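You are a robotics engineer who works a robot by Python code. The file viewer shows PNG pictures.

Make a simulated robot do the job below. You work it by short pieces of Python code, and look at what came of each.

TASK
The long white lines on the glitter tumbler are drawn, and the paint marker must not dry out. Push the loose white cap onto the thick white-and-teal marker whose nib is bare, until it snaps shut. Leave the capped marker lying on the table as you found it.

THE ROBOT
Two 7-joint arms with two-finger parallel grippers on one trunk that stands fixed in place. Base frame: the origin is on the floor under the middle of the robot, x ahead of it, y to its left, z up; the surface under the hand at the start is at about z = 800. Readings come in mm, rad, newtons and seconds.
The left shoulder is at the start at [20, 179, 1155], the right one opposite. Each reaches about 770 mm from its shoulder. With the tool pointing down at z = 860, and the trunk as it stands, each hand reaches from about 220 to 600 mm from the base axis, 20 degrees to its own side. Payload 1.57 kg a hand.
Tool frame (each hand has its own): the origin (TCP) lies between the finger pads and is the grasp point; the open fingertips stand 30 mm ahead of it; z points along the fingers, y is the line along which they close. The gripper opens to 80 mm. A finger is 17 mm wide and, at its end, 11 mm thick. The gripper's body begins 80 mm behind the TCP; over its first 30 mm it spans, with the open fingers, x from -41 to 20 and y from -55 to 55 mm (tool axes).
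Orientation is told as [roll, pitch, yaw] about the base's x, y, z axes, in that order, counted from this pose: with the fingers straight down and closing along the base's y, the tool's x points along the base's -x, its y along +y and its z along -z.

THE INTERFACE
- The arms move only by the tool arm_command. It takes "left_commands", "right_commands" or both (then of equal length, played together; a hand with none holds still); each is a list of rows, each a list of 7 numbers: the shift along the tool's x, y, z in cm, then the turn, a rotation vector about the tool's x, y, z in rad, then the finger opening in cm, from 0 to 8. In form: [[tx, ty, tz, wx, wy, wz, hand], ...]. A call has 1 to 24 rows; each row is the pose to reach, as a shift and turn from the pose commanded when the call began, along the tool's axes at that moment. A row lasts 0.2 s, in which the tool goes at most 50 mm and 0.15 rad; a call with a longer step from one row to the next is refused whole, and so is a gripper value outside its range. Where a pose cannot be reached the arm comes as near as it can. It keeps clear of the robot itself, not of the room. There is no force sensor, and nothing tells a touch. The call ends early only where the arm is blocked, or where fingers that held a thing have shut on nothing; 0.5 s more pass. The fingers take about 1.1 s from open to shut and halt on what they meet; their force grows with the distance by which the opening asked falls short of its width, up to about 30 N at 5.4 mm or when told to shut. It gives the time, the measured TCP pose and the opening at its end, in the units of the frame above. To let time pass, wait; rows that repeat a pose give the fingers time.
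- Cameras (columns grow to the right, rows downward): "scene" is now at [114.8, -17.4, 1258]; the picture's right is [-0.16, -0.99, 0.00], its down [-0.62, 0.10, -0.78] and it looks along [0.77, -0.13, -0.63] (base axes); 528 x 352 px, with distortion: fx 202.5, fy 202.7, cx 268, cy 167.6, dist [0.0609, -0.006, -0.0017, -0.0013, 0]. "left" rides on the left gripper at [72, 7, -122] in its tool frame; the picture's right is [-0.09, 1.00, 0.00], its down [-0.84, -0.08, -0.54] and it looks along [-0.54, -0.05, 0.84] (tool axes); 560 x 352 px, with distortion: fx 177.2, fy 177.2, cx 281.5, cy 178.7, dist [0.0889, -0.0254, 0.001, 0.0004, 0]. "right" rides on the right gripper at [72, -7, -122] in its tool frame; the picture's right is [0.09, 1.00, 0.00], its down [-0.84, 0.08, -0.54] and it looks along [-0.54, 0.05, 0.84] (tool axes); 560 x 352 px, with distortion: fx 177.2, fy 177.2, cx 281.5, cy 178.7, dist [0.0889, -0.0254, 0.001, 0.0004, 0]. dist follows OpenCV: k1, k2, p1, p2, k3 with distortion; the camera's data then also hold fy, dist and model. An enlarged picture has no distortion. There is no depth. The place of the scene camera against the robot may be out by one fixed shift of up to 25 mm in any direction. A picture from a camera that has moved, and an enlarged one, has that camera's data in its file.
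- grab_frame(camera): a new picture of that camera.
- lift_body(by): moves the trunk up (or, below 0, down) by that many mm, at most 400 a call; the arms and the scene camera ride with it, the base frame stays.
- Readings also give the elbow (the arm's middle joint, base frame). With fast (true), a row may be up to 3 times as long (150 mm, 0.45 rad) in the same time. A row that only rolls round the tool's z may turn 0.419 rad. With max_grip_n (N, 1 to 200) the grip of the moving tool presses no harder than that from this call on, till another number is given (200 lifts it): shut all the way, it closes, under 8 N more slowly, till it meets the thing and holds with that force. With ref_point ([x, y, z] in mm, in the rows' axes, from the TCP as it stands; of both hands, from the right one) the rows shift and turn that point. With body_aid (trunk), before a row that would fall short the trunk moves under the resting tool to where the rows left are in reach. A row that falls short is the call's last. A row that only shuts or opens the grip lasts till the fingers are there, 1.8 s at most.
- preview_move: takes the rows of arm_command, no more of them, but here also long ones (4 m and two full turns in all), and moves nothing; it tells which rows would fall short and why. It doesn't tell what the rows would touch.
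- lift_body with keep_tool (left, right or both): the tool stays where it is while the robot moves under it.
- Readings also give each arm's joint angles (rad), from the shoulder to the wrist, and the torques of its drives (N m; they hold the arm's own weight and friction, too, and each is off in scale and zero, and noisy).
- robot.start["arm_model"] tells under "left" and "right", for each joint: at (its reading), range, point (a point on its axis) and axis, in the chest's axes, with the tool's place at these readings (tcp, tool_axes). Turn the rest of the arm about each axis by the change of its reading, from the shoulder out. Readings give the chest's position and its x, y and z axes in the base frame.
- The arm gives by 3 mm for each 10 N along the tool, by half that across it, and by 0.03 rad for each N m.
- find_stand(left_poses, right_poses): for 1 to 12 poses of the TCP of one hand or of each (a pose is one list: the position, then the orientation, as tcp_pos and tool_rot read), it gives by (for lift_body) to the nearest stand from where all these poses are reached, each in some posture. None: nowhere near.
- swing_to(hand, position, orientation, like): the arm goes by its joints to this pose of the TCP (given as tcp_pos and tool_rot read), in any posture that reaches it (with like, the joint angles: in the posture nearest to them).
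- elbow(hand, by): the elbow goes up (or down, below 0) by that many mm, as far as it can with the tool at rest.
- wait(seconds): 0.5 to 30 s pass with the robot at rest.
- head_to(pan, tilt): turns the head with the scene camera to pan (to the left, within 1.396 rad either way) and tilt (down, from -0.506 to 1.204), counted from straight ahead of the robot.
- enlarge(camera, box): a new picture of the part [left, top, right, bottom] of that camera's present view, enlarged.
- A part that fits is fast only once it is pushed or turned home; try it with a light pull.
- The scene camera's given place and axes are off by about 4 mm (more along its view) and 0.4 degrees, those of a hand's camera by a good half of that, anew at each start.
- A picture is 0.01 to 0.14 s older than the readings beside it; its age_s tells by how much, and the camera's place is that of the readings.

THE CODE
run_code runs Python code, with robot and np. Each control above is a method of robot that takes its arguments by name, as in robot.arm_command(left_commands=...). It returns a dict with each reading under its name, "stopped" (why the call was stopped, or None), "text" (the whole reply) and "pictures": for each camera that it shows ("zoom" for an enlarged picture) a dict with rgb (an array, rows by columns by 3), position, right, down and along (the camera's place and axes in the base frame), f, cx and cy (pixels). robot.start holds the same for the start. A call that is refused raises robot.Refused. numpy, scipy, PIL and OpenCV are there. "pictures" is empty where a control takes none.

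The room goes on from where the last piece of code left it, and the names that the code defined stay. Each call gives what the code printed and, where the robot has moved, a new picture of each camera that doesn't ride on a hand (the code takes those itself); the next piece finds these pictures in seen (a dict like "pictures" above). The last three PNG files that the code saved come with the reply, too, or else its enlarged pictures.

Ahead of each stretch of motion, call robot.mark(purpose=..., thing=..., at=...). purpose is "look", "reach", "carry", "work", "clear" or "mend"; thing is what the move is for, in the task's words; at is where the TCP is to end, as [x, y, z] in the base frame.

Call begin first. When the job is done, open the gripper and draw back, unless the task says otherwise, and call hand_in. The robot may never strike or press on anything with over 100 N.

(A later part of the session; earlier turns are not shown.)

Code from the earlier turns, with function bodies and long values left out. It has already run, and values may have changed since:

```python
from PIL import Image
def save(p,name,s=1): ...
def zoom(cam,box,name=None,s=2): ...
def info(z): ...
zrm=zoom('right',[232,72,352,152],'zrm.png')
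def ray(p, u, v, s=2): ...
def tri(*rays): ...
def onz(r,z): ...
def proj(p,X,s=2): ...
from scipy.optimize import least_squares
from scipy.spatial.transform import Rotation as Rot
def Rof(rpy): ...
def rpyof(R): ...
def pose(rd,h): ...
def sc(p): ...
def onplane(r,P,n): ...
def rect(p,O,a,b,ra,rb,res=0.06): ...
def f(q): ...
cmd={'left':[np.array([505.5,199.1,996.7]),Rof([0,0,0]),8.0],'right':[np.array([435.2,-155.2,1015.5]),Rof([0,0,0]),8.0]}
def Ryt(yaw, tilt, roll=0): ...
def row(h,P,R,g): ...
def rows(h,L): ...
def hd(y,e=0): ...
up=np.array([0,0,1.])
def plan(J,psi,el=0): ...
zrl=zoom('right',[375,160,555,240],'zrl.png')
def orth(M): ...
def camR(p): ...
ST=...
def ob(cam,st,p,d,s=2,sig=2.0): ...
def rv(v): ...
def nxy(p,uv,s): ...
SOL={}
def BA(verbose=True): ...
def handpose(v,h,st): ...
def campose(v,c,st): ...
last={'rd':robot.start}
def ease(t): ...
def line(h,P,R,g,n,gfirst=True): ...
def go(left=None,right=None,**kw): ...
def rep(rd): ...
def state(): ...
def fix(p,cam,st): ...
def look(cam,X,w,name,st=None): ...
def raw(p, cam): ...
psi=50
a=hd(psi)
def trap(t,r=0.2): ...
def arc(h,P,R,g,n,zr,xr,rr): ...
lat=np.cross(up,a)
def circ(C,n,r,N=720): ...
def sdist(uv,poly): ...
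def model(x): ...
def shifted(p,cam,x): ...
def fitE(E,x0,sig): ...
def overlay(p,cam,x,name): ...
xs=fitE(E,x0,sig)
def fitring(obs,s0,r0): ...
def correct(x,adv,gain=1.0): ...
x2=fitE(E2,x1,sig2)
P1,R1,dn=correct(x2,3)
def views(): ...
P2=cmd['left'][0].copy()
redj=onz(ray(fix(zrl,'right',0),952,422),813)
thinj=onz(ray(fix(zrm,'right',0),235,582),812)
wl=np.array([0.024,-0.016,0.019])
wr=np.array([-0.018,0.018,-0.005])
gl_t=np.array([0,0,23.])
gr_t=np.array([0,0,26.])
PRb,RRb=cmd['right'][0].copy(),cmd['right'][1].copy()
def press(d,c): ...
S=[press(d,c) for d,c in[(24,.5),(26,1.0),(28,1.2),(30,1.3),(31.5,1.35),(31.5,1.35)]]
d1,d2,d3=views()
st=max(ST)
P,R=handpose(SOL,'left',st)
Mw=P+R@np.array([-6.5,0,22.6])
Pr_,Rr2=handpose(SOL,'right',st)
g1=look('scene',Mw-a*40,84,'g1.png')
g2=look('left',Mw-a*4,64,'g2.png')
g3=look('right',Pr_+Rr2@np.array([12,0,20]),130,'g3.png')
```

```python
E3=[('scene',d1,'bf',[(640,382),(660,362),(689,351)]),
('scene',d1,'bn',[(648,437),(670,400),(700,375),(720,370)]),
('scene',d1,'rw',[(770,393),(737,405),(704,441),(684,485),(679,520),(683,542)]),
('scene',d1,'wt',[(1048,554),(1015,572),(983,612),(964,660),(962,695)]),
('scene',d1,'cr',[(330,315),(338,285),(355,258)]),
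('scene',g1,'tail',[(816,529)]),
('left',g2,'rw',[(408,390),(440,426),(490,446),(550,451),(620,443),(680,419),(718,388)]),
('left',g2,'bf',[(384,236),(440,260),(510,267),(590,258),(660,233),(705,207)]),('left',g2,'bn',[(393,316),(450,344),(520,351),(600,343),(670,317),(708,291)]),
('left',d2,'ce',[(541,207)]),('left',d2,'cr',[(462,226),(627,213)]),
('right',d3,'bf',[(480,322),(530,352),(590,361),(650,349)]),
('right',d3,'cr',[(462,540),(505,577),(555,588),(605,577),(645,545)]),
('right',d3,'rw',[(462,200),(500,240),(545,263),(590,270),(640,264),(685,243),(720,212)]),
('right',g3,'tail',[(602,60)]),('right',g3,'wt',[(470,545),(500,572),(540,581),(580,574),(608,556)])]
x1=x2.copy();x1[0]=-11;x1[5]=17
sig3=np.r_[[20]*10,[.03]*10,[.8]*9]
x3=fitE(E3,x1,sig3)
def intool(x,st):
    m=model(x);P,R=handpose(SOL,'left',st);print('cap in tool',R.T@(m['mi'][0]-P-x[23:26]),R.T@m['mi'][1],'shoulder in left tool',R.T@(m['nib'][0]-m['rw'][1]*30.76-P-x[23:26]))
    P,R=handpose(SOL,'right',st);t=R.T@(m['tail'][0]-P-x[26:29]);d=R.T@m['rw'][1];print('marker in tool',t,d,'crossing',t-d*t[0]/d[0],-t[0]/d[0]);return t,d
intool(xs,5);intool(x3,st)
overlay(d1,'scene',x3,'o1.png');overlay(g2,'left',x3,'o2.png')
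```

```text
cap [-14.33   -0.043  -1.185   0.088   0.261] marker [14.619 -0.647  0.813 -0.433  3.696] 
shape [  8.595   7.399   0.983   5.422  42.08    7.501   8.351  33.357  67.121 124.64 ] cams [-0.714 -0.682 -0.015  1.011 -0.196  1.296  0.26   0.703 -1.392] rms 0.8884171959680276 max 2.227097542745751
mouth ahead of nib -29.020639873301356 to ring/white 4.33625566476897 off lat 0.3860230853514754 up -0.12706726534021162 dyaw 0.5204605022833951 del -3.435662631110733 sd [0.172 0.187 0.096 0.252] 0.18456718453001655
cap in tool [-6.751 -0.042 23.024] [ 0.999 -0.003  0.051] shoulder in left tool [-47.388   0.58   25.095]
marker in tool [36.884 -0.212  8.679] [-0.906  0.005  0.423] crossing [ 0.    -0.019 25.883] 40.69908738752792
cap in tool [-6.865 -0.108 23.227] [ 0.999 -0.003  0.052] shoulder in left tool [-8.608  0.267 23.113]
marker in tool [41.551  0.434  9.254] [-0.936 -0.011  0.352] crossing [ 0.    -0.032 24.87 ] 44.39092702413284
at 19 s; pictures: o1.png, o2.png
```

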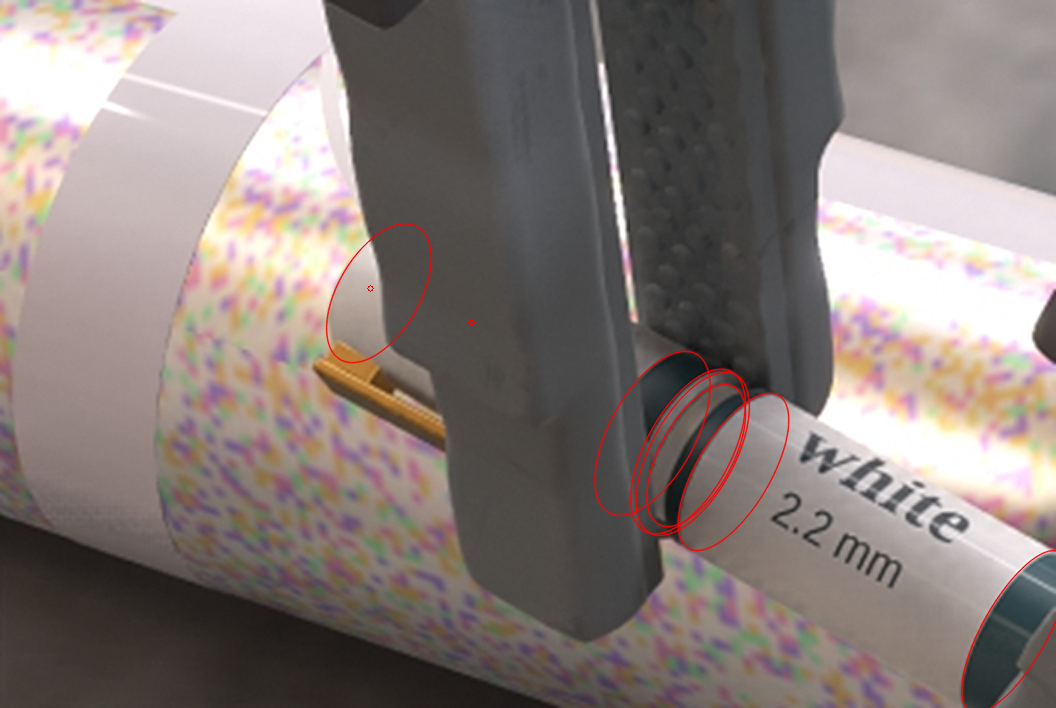

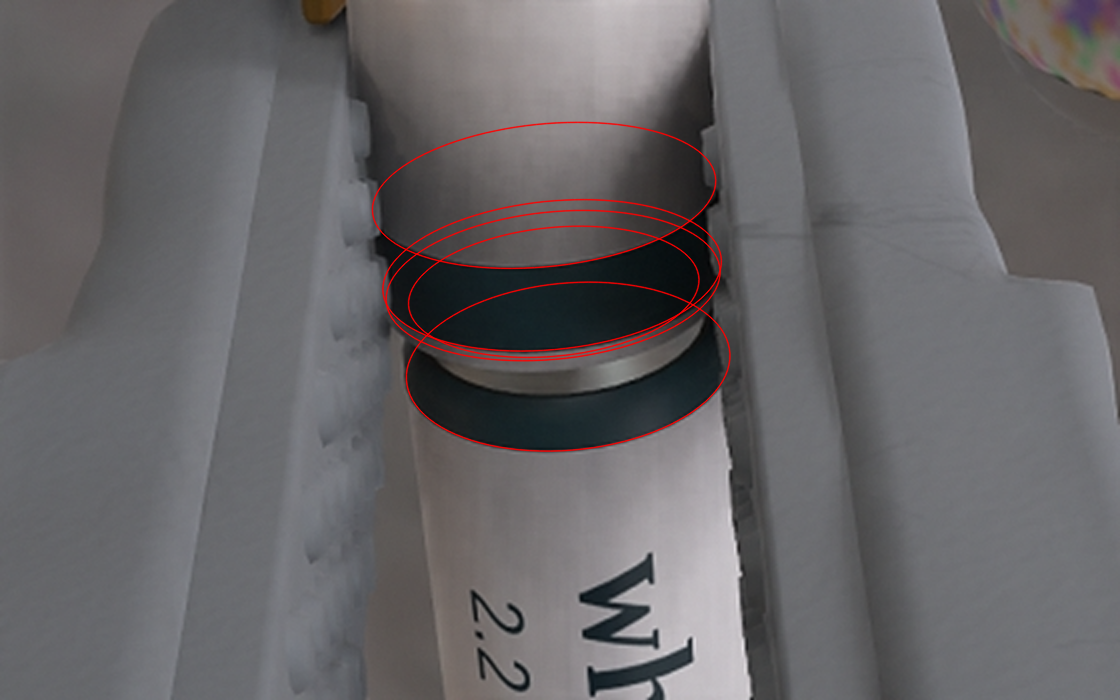

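```python
PLa,RLa=pose(last['rd'],'left');PRa,RRa=pose(last['rd'],'right')
PLu=PLa-(a*1.5-lat*0.4+up*0.3);RLu=rv([.004,-.001,-.001])@RLa
PRu=PRa-(-lat*1.1-up*0.75);RRu=rv([.002,-.001,-.001])@RRa
gp=PLu+RLu@gl_t
RL2=Ryt(psi-180,4);PL2=gp+a*5.8+lat*0.5-RL2@np.array([0,0,22.])
LL=line('left',PLu,RLu,0,4);LR=line('right',PRu,RRu,0,4)
LL+=[(PLu,RLu,0),(PLu,RLu,2.6)]
w=Rot.from_matrix(RL2@RLu.T).as_rotvec()
LL+=[(PLu+(PL2-PLu)*t,rv(w*t)@RLu,2.6) for t in(.3,.75,1)]
LR+=[LR[-1]]*(len(LL)-len(LR))
robot.mark(purpose='mend',thing='white cap: grip farther from its mouth',at=[float(v) for v in PL2])
go(left=LL,right=LR)
def views(Mw):
    k=state()
    for h in('left','right'):
        P,R=pose(last['rd'],h);e=P-cmd[h][0];print(h,'err along/lat/up',np.array([e@a,e@lat,e[2]]))
    return look('scene',Mw,48,'d1.png'),look('left',Mw+a*14,130,'d2.png'),look('right',Mw,58,'d3.png')
d1,d2,d3=views(Mw)
```

```text
t 21.9 stopped None chest [-0.2, -0.1, 1154.7]
left [416.9  16.5 940.8] [0.001, -0.071, -2.267] gap 25.5 err [-0.481  2.003  1.011] [-0.002 -0.     0.002] 
   q [1.377, 0.374, -1.323, 1.583, 1.452, -1.712, -1.089] tau [12.21, -0.33, 5.7, 0.71, 0.1, 0.27, -0.04]
right [371.3 -43.5 939.5] [0.0, -0.424, 0.875] gap 15.3 err [ 1.043 -0.507 -0.95 ] [-0.001  0.002  0.   ] 
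   q [1.41, 0.801, -1.478, 2.203, -1.89, 1.251, -2.592] tau [10.0, 0.66, 5.23, 0.67, -0.13, -0.33, 0.04]
left err along/lat/up [1.225 1.656 1.011]
right err along/lat/up [ 0.282 -1.125 -0.95 ]
at 22 s; pictures: scene, d1.png, d2.png, d3.png
```

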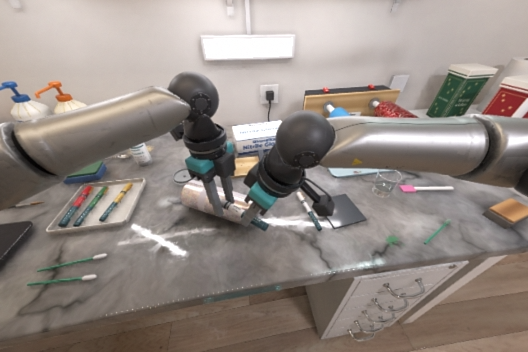

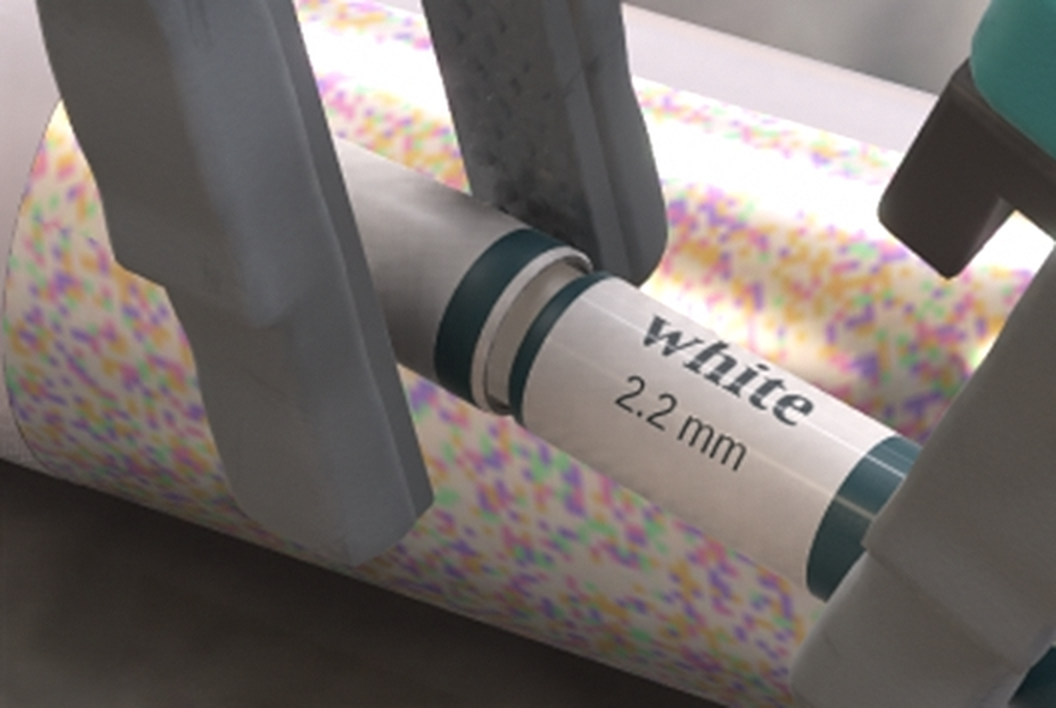

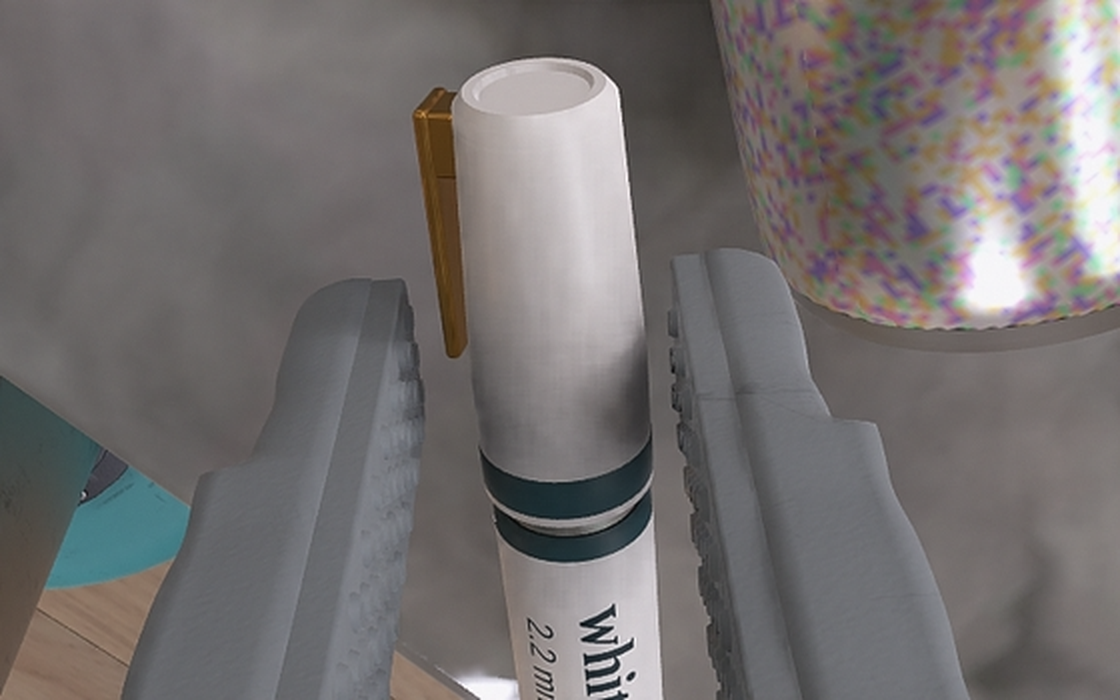

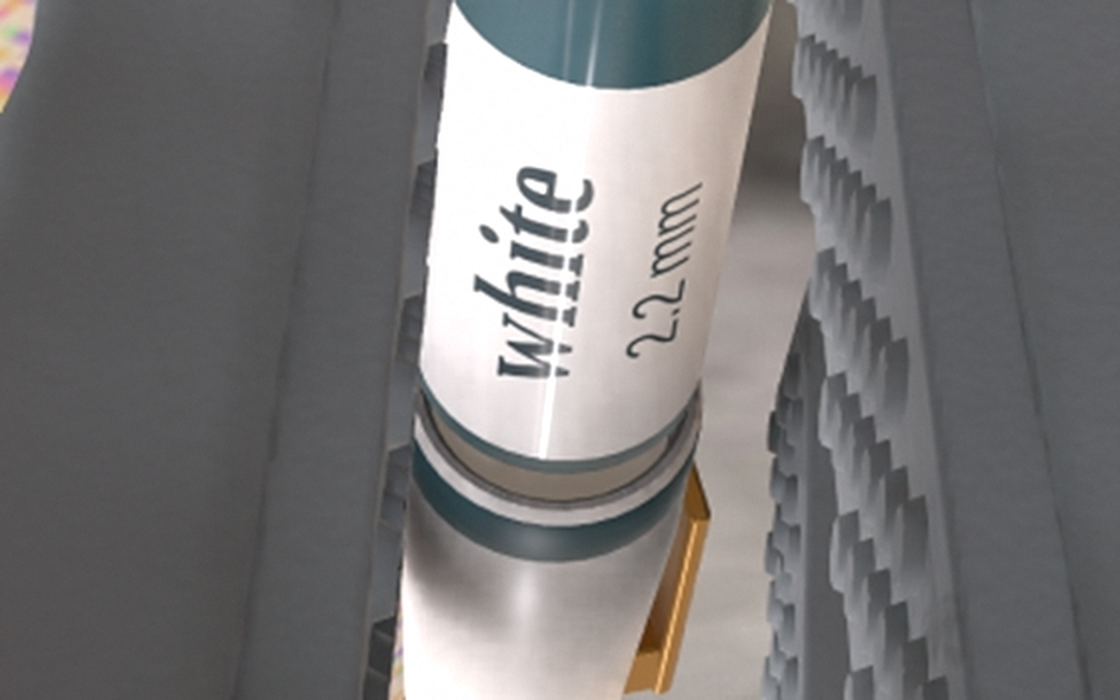

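```python
st=max(ST)
g1=look('scene',Mw-a*40,84,'g1.png');g3=look('right',Pr_+Rr2@np.array([12,0,20]),130,'g3.png')
E4=[('scene',d1,'bf',[(528,228),(490,243),(458,284),(438,330),(435,365)]),
('scene',d1,'bn',[(560,246),(527,263),(494,305),(474,355),(472,395)]),
('scene',d1,'rw',[(615,277),(580,290),(547,326),(527,372),(522,408),(526,428)]),
('scene',d1,'wt',[(892,435),(858,455),(827,495),(809,545),(807,580)]),
('left',d2,'rw',[(499,532),(520,553),(550,561),(580,561),(615,552),(640,534),(652,512)]),
('left',d2,'bf',[(481,450),(505,472),(550,481),(590,477),(630,459),(649,435)]),('left',d2,'bn',[(487,491),(510,511),(555,519),(595,514),(630,499),(651,474)]),
('left',d2,'ce',[(534,87)]),('left',d2,'cr',[(452,105),(620,90)]),
('right',d3,'bf',[(430,502),(480,545),(550,562),(620,549),(670,510)]),
('right',d3,'bn',[(430,466),(480,509),(550,527),(620,515),(675,475)]),
('right',d3,'rw',[(428,392),(465,431),(510,454),(555,461),(605,454),(650,434),(690,398)]),
('right',d3,'wt',[(465,15),(510,57),(560,82),(615,89),(670,82),(720,60),(760,25)])]
x4=fitE(E4,x3.copy(),sig3);intool(x4,st)
overlay(d2,'left',x4,'o2.png')
print(proj(shifted(g1,'scene',x4),model(x4)['tail'][0]),proj(shifted(g3,'right',x4),model(x4)['tail'][0]))
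```

```text
cap [-14.369   0.345   0.302  -0.418  -0.609] marker [14.315 -0.072  1.657 -0.295  3.499] 
shape [  8.608   7.399   0.972   5.433  42.08    7.503   8.346  33.359  67.12  124.64 ] cams [-1.132 -0.728 -0.027  1.27  -0.878  0.619  0.42   1.431 -0.708] rms 0.6359284297789782 max 1.548341096085448
mouth ahead of nib -28.714722428589106 to ring/white 4.643780589280539 off lat 0.27012693372806834 up 0.3973728572835822 dyaw -0.12308172311724086 del -4.107964705654716 sd [0.212 0.858 0.143 0.244] 0.18282187745887932
cap in tool [-12.139   1.408  22.035] [ 0.998  0.009 -0.06 ] shoulder in left tool [-14.116   1.663  22.699]
marker in tool [42.388  0.349  8.012] [-0.935 -0.007  0.355] crossing [ 0.     0.01  24.109] 45.34337266255799
[[811.064 524.308]] [[603.486  52.729]]
at 22 s; pictures: g1.png, g3.png, o2.png
```

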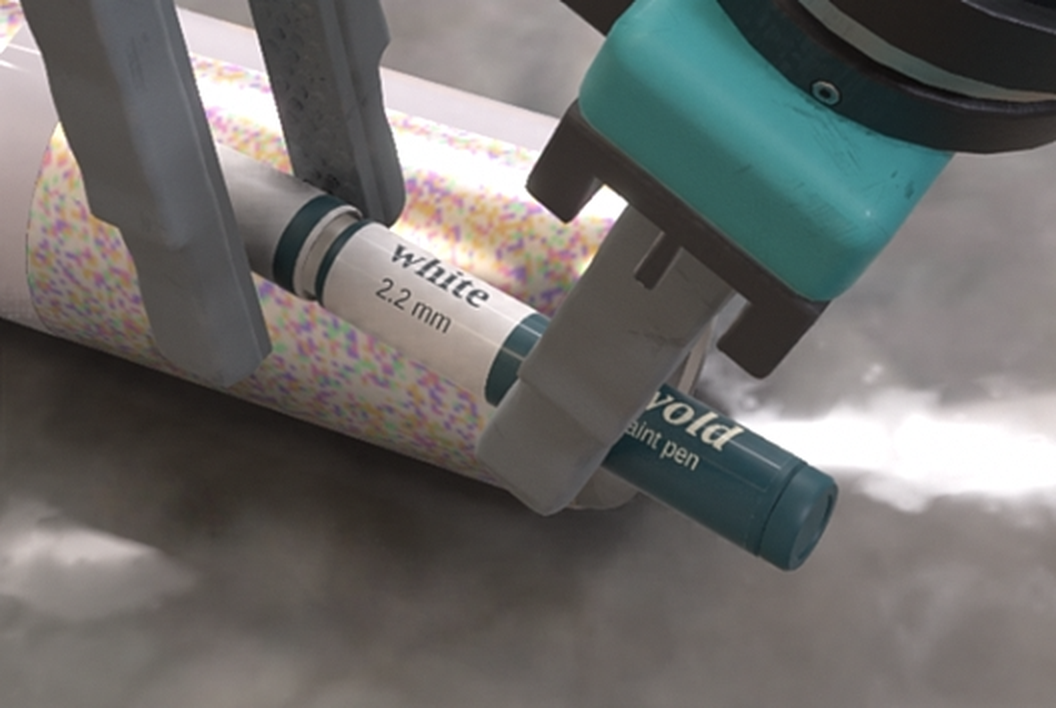

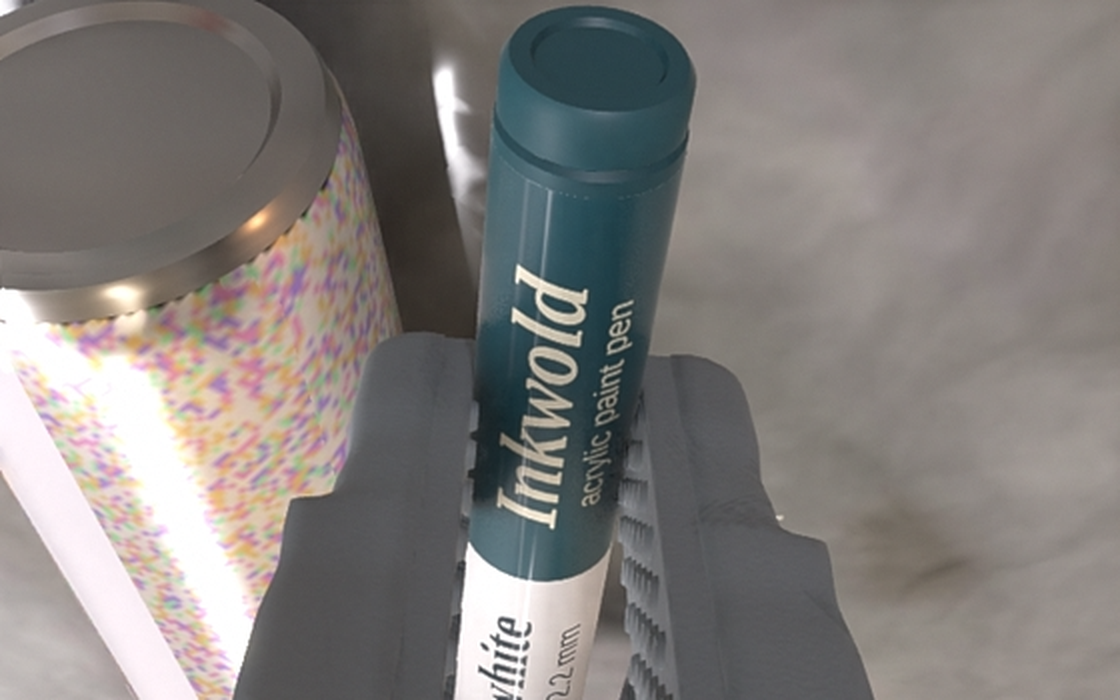

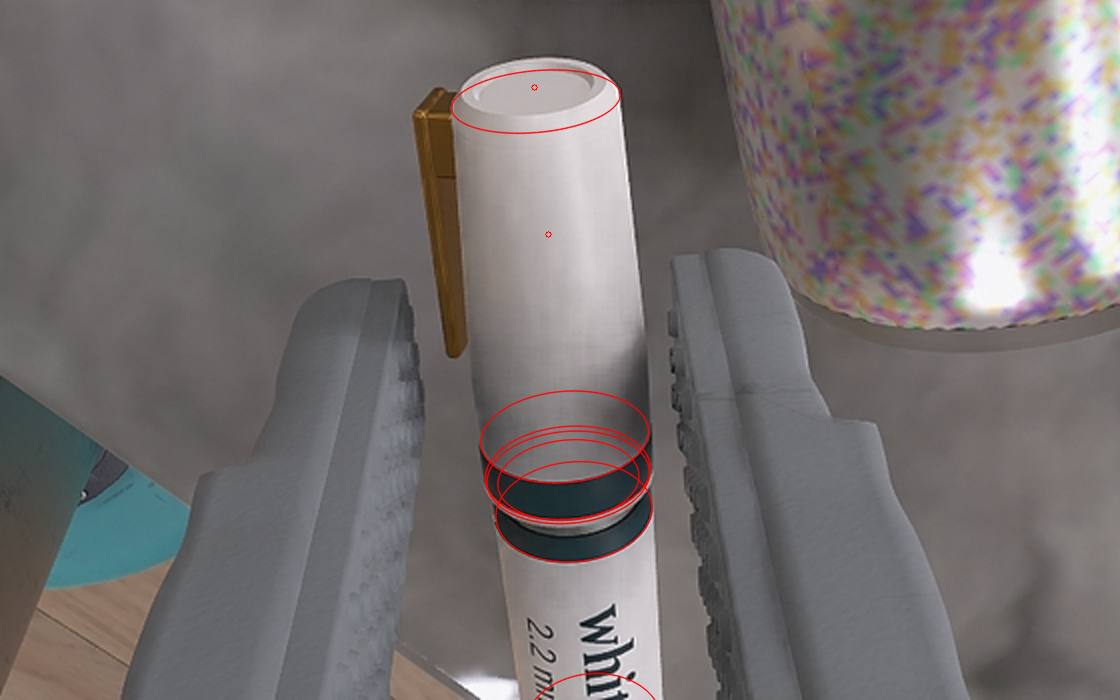

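```python
Pc,Rc,_=cmd['left'];Pc=Pc+Rc[:,1]*0.7
m=model(x4);piv=m['mi'][0]+m['mi'][1]*5.5;dR=rv(-lat*np.radians(3.8))
Ps=piv+dR@(Pc-piv);Rs=dR@Rc
print(dR@m['mi'][1],m['rw'][1])
robot.mark(purpose='mend',thing='white cap: grip farther from its mouth',at=[float(v) for v in Ps])
go(left=[(Pc,Rc,2.6),(Pc,Rc,0),((Pc+Ps)/2,rv(-lat*np.radians(1.9))@Rc,0),(Ps,Rs,0)])
d1,d2,d3=views(Mw+a*3)
d3=look('right',Mw+a*18,58,'d3.png')
```

```text
[0.647 0.76  0.056] [0.646 0.761 0.061]
t 23.1 stopped None chest [-0.1, -0.2, 1154.7]
left [416.9  13.7 939.6] [-0.001, -0.004, -2.271] gap 18.2 err [-0.175  0.656 -0.597] [ 0.     0.001 -0.002] 
   q [1.393, 0.356, -1.351, 1.606, 1.41, -1.73, -1.052] tau [13.68, -1.41, 5.17, 0.6, 0.11, 0.01, 0.0]
right [371.5 -43.6 939.6] [0.0, -0.424, 0.875] gap 15.3 err [ 1.243 -0.607 -0.85 ] [-0.001  0.002  0.   ] 
   q [1.41, 0.803, -1.478, 2.203, -1.89, 1.25, -2.594] tau [9.71, 0.44, 4.97, 0.32, -0.17, -0.25, 0.01]
left err along/lat/up [ 0.39   0.556 -0.597]
right err along/lat/up [ 0.334 -1.342 -0.85 ]
at 23 s; pictures: scene, d1.png, d2.png, d3.png
```

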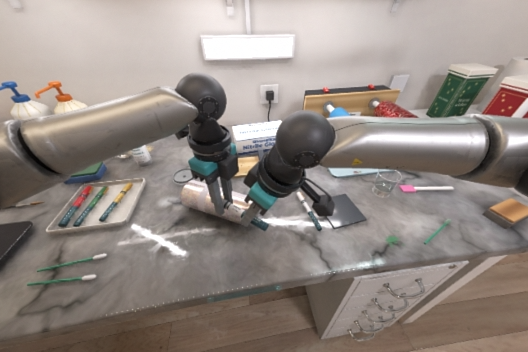

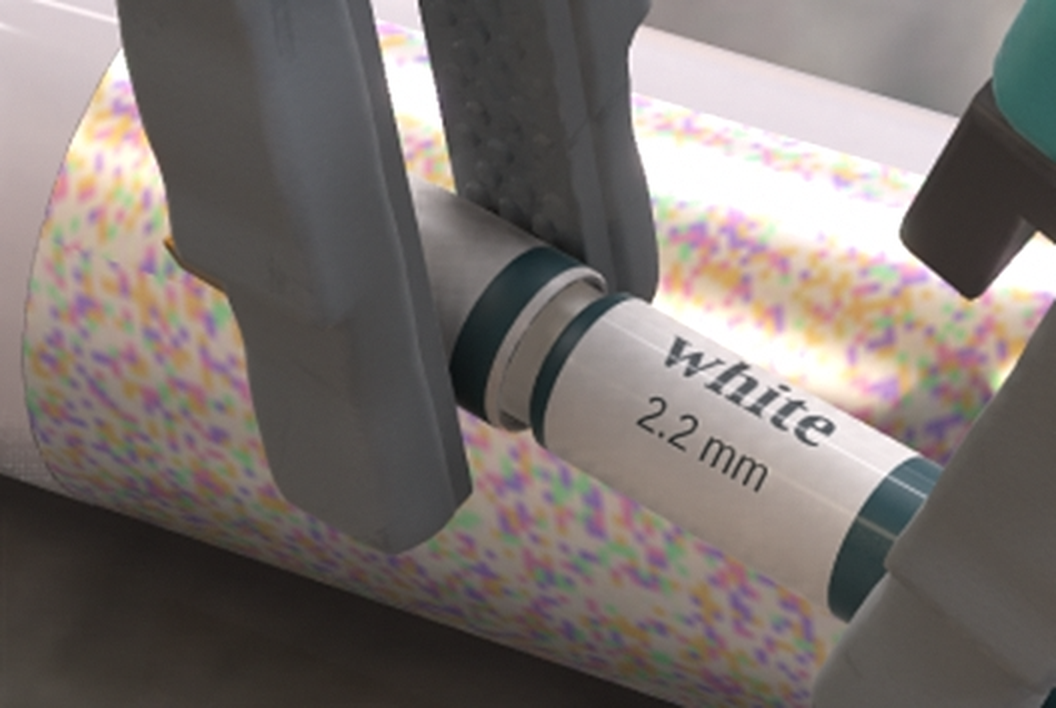

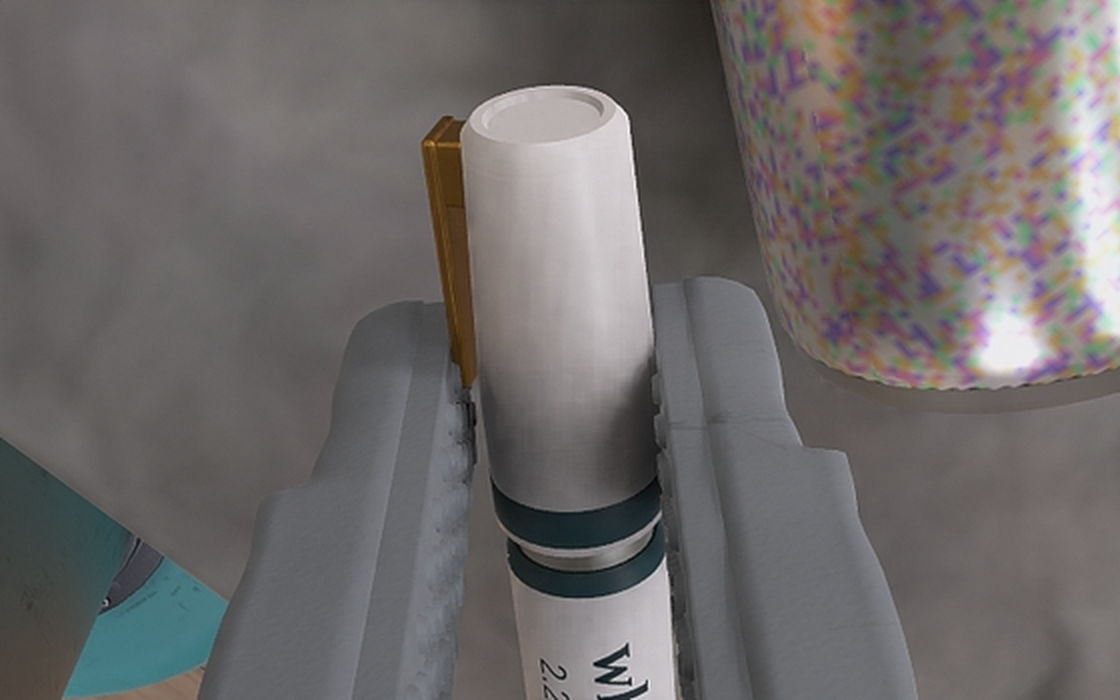

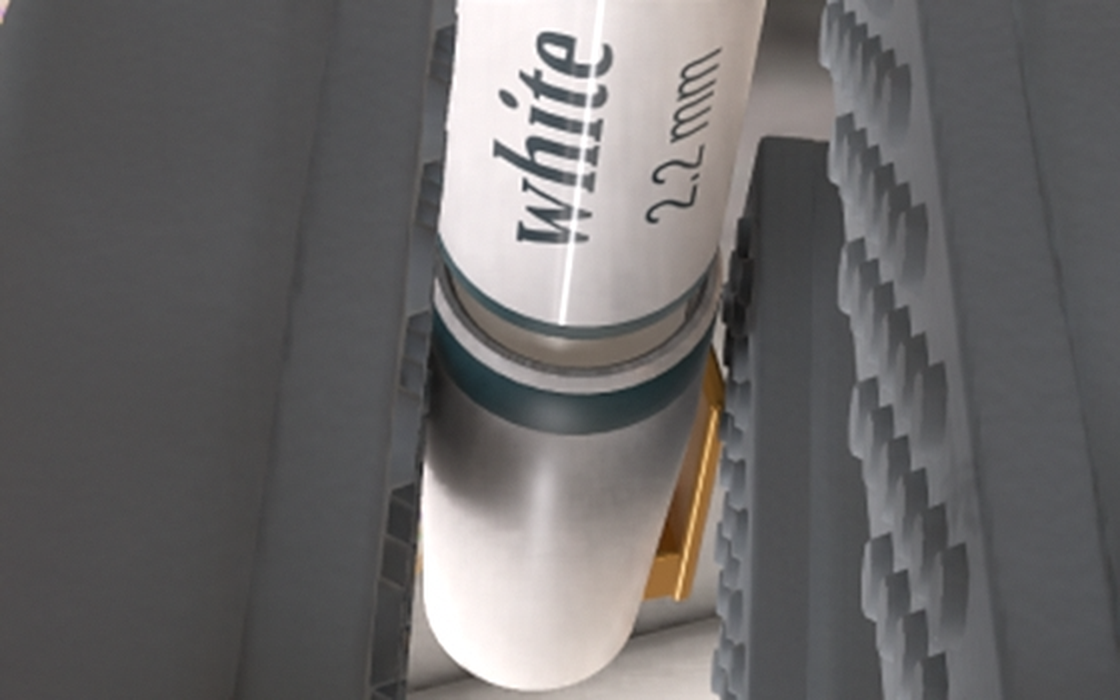

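```python
st=max(ST)
E5=[('scene',d1,'bf',[(542,246),(505,262),(473,303),(454,348),(451,383)]),
('scene',d1,'bn',[(574,264),(541,281),(508,323),(488,373),(486,413)]),
('scene',d1,'rw',[(637,298),(602,311),(569,347),(549,393),(544,429),(548,449)]),
('scene',d1,'wt',[(915,457),(880,477),(849,517),(831,567),(829,602)]),
('left',d2,'rw',[(511,568),(532,589),(562,597),(592,597),(627,588),(652,570),(664,548)]),
('left',d2,'bf',[(493,480),(517,502),(562,510),(602,506),(642,489)]),('left',d2,'bn',[(499,521),(522,541),(567,549),(607,544),(642,529),(660,508)]),
('left',d2,'ce',[(544,114)]),('left',d2,'cr',[(462,132),(630,117)]),
('right',d3,'bf',[(450,374),(500,417),(570,435),(640,421),(690,380)]),
('right',d3,'bn',[(450,335),(500,378),(570,395),(640,383),(695,342)]),
('right',d3,'cr',[(436,640),(480,679),(530,690),(580,679),(622,645)]),
('right',d3,'rw',[(448,258),(485,297),(530,320),(575,327),(625,320),(670,300),(710,264)])]
sig5=sig3.copy();sig5[8:10]=.15
x5=fitE(E5,x4.copy(),sig5);intool(x5,st)
```

```text
cap [-13.739  -0.203   0.156  -0.399   3.683] marker [13.921 -0.604  1.641 -0.31   3.534] 
shape [  8.597   7.399   0.976   5.432  42.077   7.502   8.34   33.355  67.124 124.64 ] cams [-1.199 -1.372 -0.283  1.228  0.23   1.163  0.527  0.968 -0.994] rms 0.6948006765335019 max 2.0371270319427803
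mouth ahead of nib -27.700342453102817 to ring/white 5.654228805093243 off lat 0.2507479562740614 up 0.22212763023406956 dyaw -0.08891301995364365 del 0.14848689971293805 sd [0.141 0.203 0.135 0.143] 0.12871108658724806
cap in tool [-11.631   0.994  20.653] [ 0.998  0.005 -0.068] shoulder in left tool [-14.67    1.235  21.076]
marker in tool [42.491  0.449  7.862] [-0.935 -0.008  0.354] crossing [ 0.     0.097 23.969] 45.44299569789391
at 23 s; pictures: none, as the robot has not moved
```

```python
dn=model(x5)['rw'][1];BL=(cmd['left'][0].copy(),cmd['left'][1].copy());BR=(cmd['right'][0].copy(),cmd['right'][1].copy())
cL=a*.51+lat*.03;wL=np.array([.00115,-.00085,.00093]);cR=-a*.375+lat*.06-up*.055;wR=np.array([-.00105,.001,-.0002])
def press(d,F): return (BL[0]-dn*d-F*cL,rv(-F*wL)@BL[1],0),(BR[0]-F*cR,rv(-F*wR)@BR[1],0)
S=[press(d,F) for d,F in[(1,1),(1.5,4),(2,8),(2.5,12),(2.8,16),(2.8,19),(2.8,20)]]
print(robot.preview_move(left_commands=rows('left',[s[0] for s in S]),right_commands=rows('right',[s[1] for s in S]))['text'])
robot.mark(purpose='work',thing='press the white cap home on the marker',at=[float(v) for v in BL[0]-dn*2.8])
go(left=[s[0] for s in S],right=[s[1] for s in S])
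d1,d2,d3=views(Mw+a*3)
```

```text
every row is in reach
t 25.0 stopped None chest [-0.1, -0.1, 1154.7]
left [415.9  10.5 941.1] [-0.003, -0.004, -2.266] gap 18.2 err [6.73  7.787 1.076] [ 0.025 -0.014  0.021] 
   q [1.389, 0.346, -1.346, 1.602, 1.408, -1.737, -1.042] tau [10.52, -10.17, 6.28, 5.38, 4.33, 2.31, -0.2]
right [371.1 -44.  938.8] [0.004, -0.427, 0.871] gap 15.3 err [-4.898 -5.981 -2.75 ] [-0.018  0.023 -0.006] 
   q [1.403, 0.806, -1.478, 2.204, -1.899, 1.246, -2.592] tau [12.62, -3.23, 9.66, -1.62, -2.15, -3.61, -0.02]
left err along/lat/up [10.291 -0.15   1.076]
right err along/lat/up [-7.73  -0.093 -2.75 ]
at 25 s; pictures: scene, d1.png, d2.png, d3.png
```

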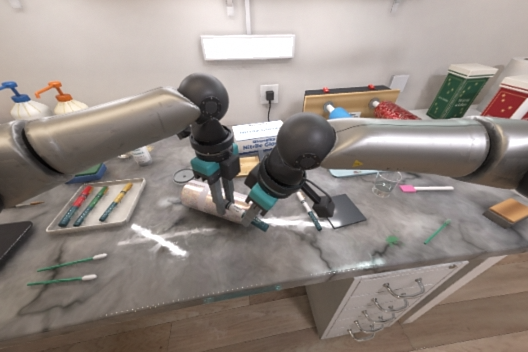

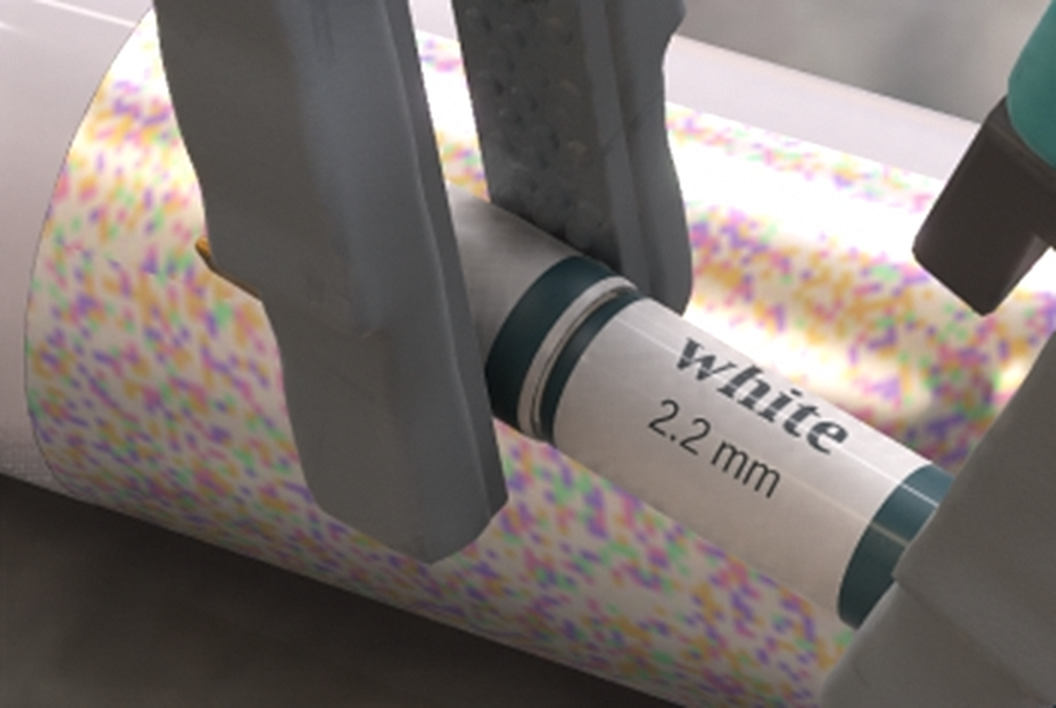

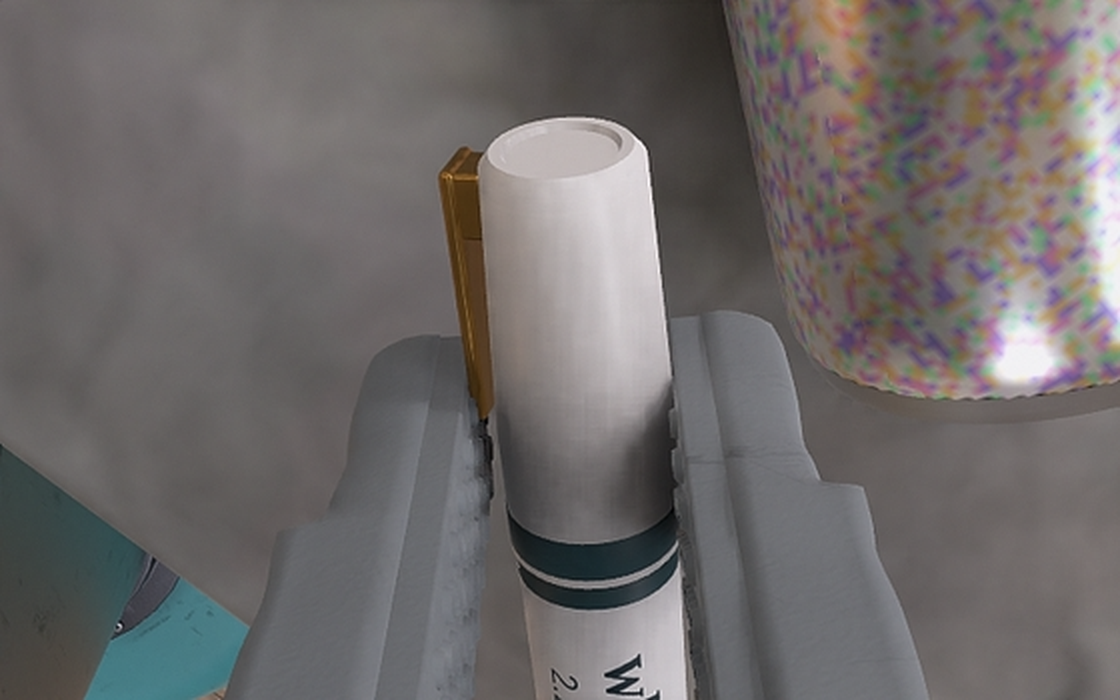

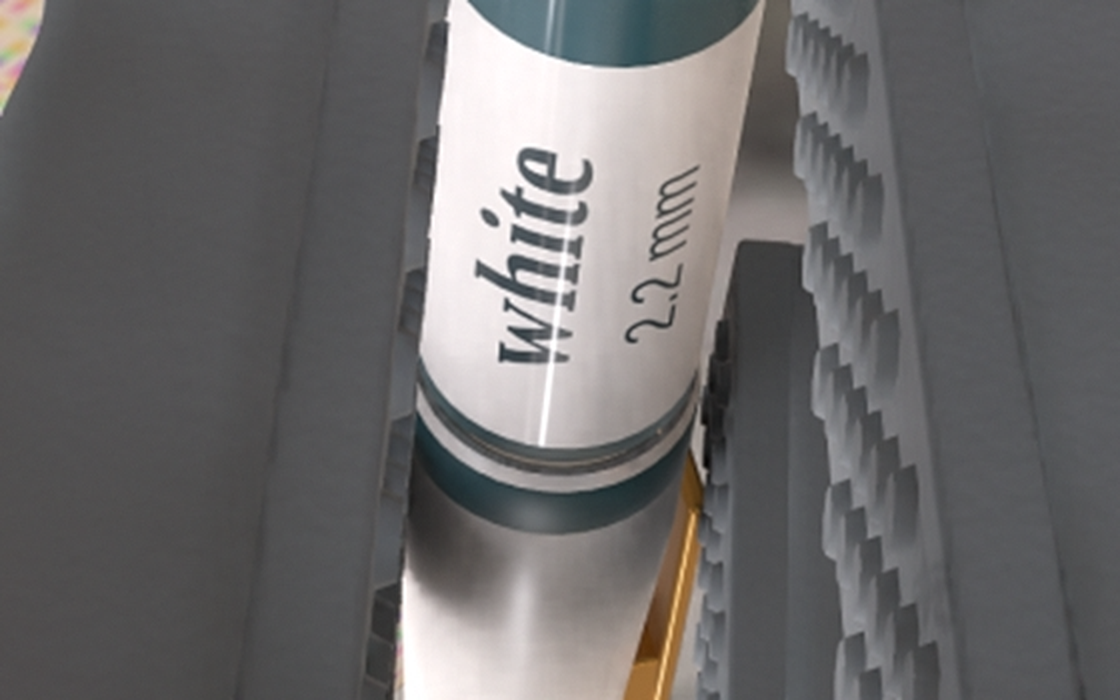

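```python
from scipy.ndimage import map_coordinates,gaussian_filter1d
def snap(p,C,n,r,sgn,ch=0,half=0.7,arc=55,N=15):
    # find the edge along the axis; sgn=+1: brighter toward +n
    v=p['position']-C;v=v-(v@n)*n;v/=np.linalg.norm(v);t=np.cross(n,v);im=p['rgb'][:,:,ch].astype(float);out=[]
    ss=np.linspace(-half,half,57)
    for an in np.radians(np.linspace(-arc,arc,N)):
        X=C+r*(np.cos(an)*v+np.sin(an)*t)+np.outer(ss,n);uv=proj(p,X,1)
        g=gaussian_filter1d(map_coordinates(im,[uv[:,1],uv[:,0]],order=3,mode='nearest'),2,order=1,mode='nearest')*sgn
        i=np.argmax(g)
        if 2<i<54: out.append(tuple(proj(p,X[i])[0]))
    return out
def fit1(p,pk,C0,n0,fixz=None,name=None):
    # rings: bf,bn,rw,wt ; unknown pose, distances
    def M(q):
        C=q[:3];n=hd(q[3],q[4]);return {'rw':(C,n,q[8]),'wt':(C-n*q[5],n,q[8]),'bn':(C+n*q[6],n,q[9]),'bf':(C+n*q[7],n,q[9])}
    q0=np.r_[C0,n0,33.77,4,8.4,8.35,8.6];sg=np.array([20,20,.3,20,.3,5,5,5,.1,.1]);q=q0
    for it in range(3):
        F=lambda q:np.r_[np.concatenate([sdist(np.array(pk[k],float),proj(p,circ(*M(q)[k]))) for k in pk]),(q-q0)/sg]
        r=least_squares(F,q);q=r.x
        if it<2: pk={k:snap(p,*M(q)[k],{'rw':-1,'wt':1,'bn':-1,'bf':1}[k],arc=50) for k in pk}
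    print('C',q[:5],'wt',round(q[5],2),'bn',round(q[6],2),'bf',round(q[7],2),'r',q[8:],'rms',r.fun.std())
    return q
e1=look('scene',redj,36,'e1b.png')
e1=look('scene',redj,30,'e1.png')
qr=fit1(e1,{'bf':[(480,303),(540,291),(600,303),(660,345)],'bn':[(460,337),(520,326),(580,338),(640,385)],'rw':[(440,368),(505,360),(570,375),(620,415)],'wt':[(250,645),(310,632),(380,645),(440,688)]},redj-up*4,[10,0])
d1=look('scene',Mw+a*3,48,'d1.png')
qo=fit1(d1,{'bf':[(578,256),(541,272),(509,313),(490,358)],'bn':[(610,273),(575,291),(540,335),(520,385),(518,420)],'rw':[(646,297),(611,313),(579,350),(558,396),(553,430)],'wt':[(928,464),(893,484),(861,524),(841,574),(839,609)]},Mw-a*5,[49.7,3.5])
qt=fit1(fix(zrm,'right',0),{'bf':[(208,604),(232,607),(260,600)],'bn':[(206,584),(230,587),(260,581)],'rw':[(204,565),(228,568),(256,562)],'wt':[(180,402),(208,402),(238,397)]},thinj-up*4-np.array([4,0,0]),[8,0])
```

```text
C [608.717 425.173 809.011   1.025   0.108] wt 33.78 bn 4.09 bf 8.65 r [8.394 8.624] rms 0.4217418536769678
C [410.036   0.211 918.19   48.201   3.754] wt 34.49 bn 4.21 bf 8.86 r [8.447 8.603] rms 0.734436850879391
C [ 484.018 -200.602  807.97     8.896   -0.29 ] wt 33.43 bn 4.06 bf 8.46 r [8.292 8.528] rms 0.6783018320543763
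at 25 s; pictures: e1b.png, e1.png, d1.png
```

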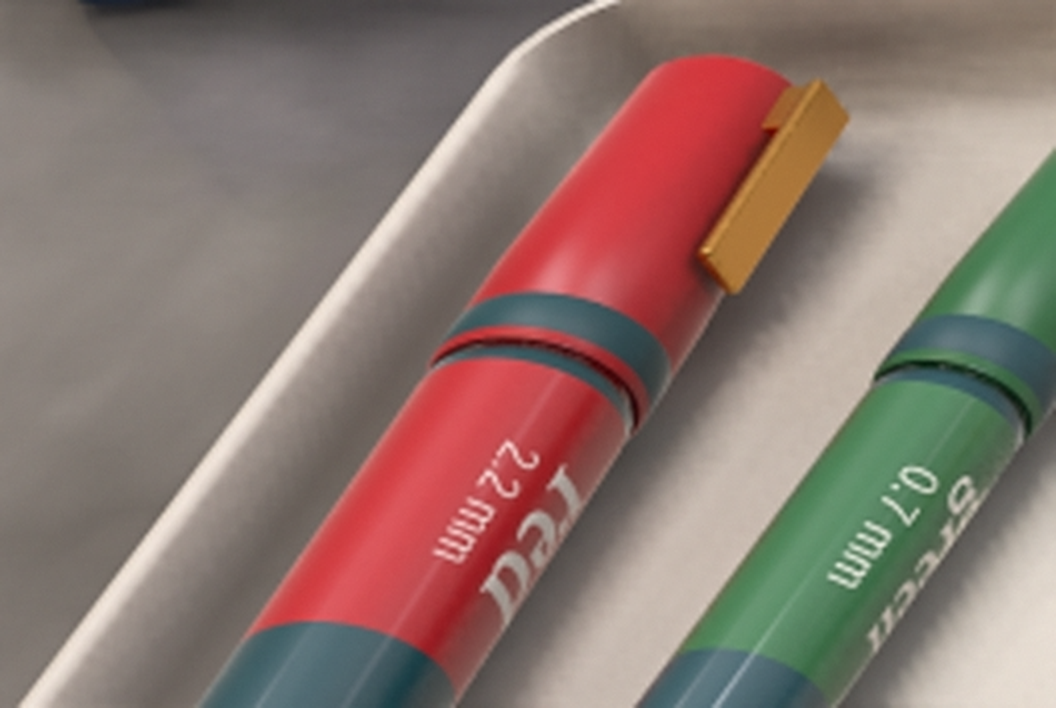

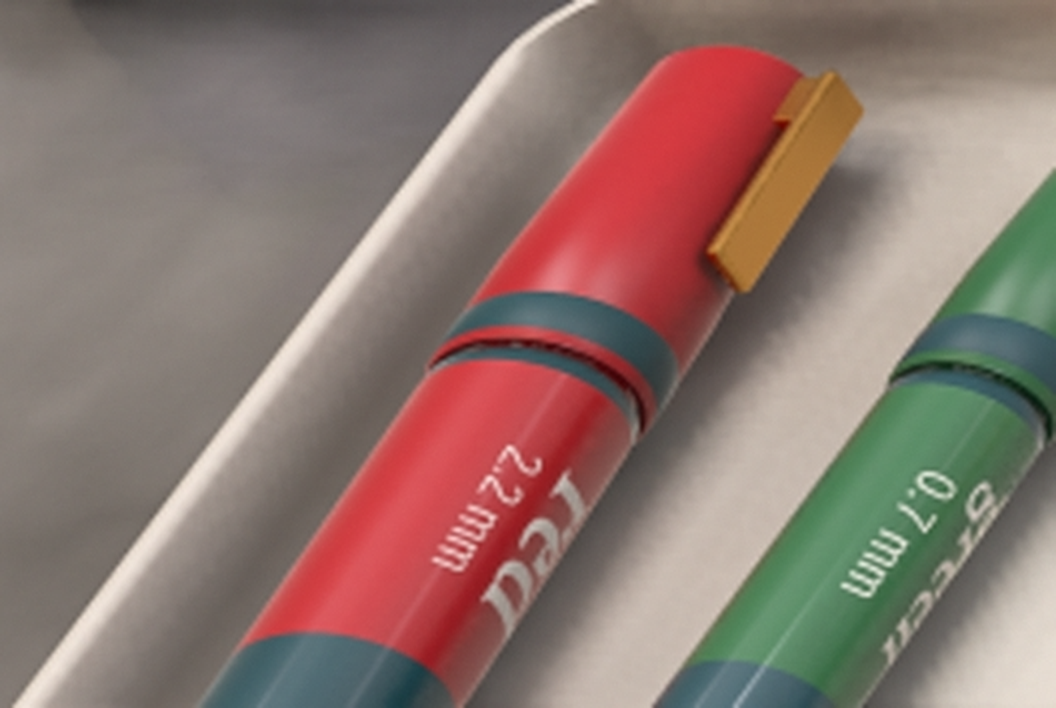

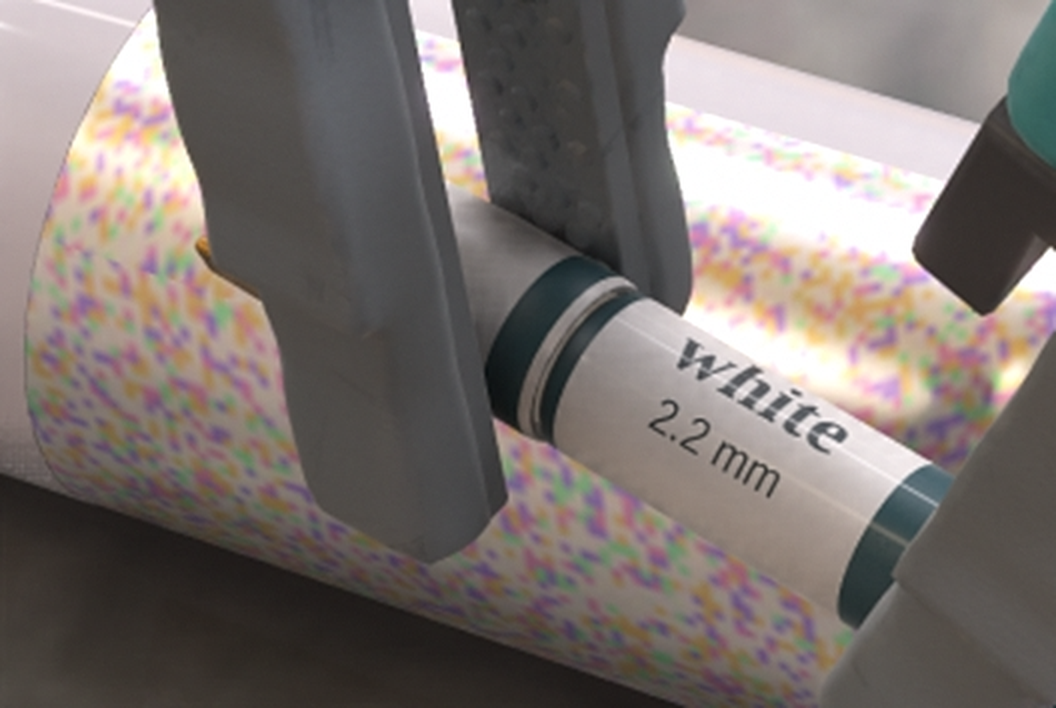

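```python
S=[press(2.8,F) for F in(15,8,2,-2,-4,-4)]
robot.mark(purpose='work',thing='light pull to check the white cap',at=[float(v) for v in S[-1][0][0]])
go(left=[s[0] for s in S],right=[s[1] for s in S])
d1,d2,d3=views(Mw+a*3)
```

```text
t 26.3 stopped None chest [-0.2, -0.1, 1154.7]
left [414.9  11.3 942.1] [-0.001, -0.005, -2.27] gap 18.5 err [-1.586 -1.253  2.076] [-0.005  0.005 -0.005] 
   q [1.393, 0.349, -1.347, 1.607, 1.412, -1.735, -1.042] tau [13.29, 1.22, 4.88, -0.55, -0.73, -0.25, -0.08]
right [370.2 -42.9 939.1] [0.002, -0.426, 0.868] gap 15.3 err [ 1.091  1.088 -1.13 ] [ 0.005 -0.002 -0.005] 
   q [1.405, 0.803, -1.478, 2.208, -1.899, 1.251, -2.583] tau [10.05, 1.07, 5.25, 1.59, 0.18, 0.12, -0.05]
left err along/lat/up [-1.979  0.41   2.076]
right err along/lat/up [ 1.534 -0.136 -1.13 ]
at 26 s; pictures: scene, d1.png, d2.png, d3.png
```

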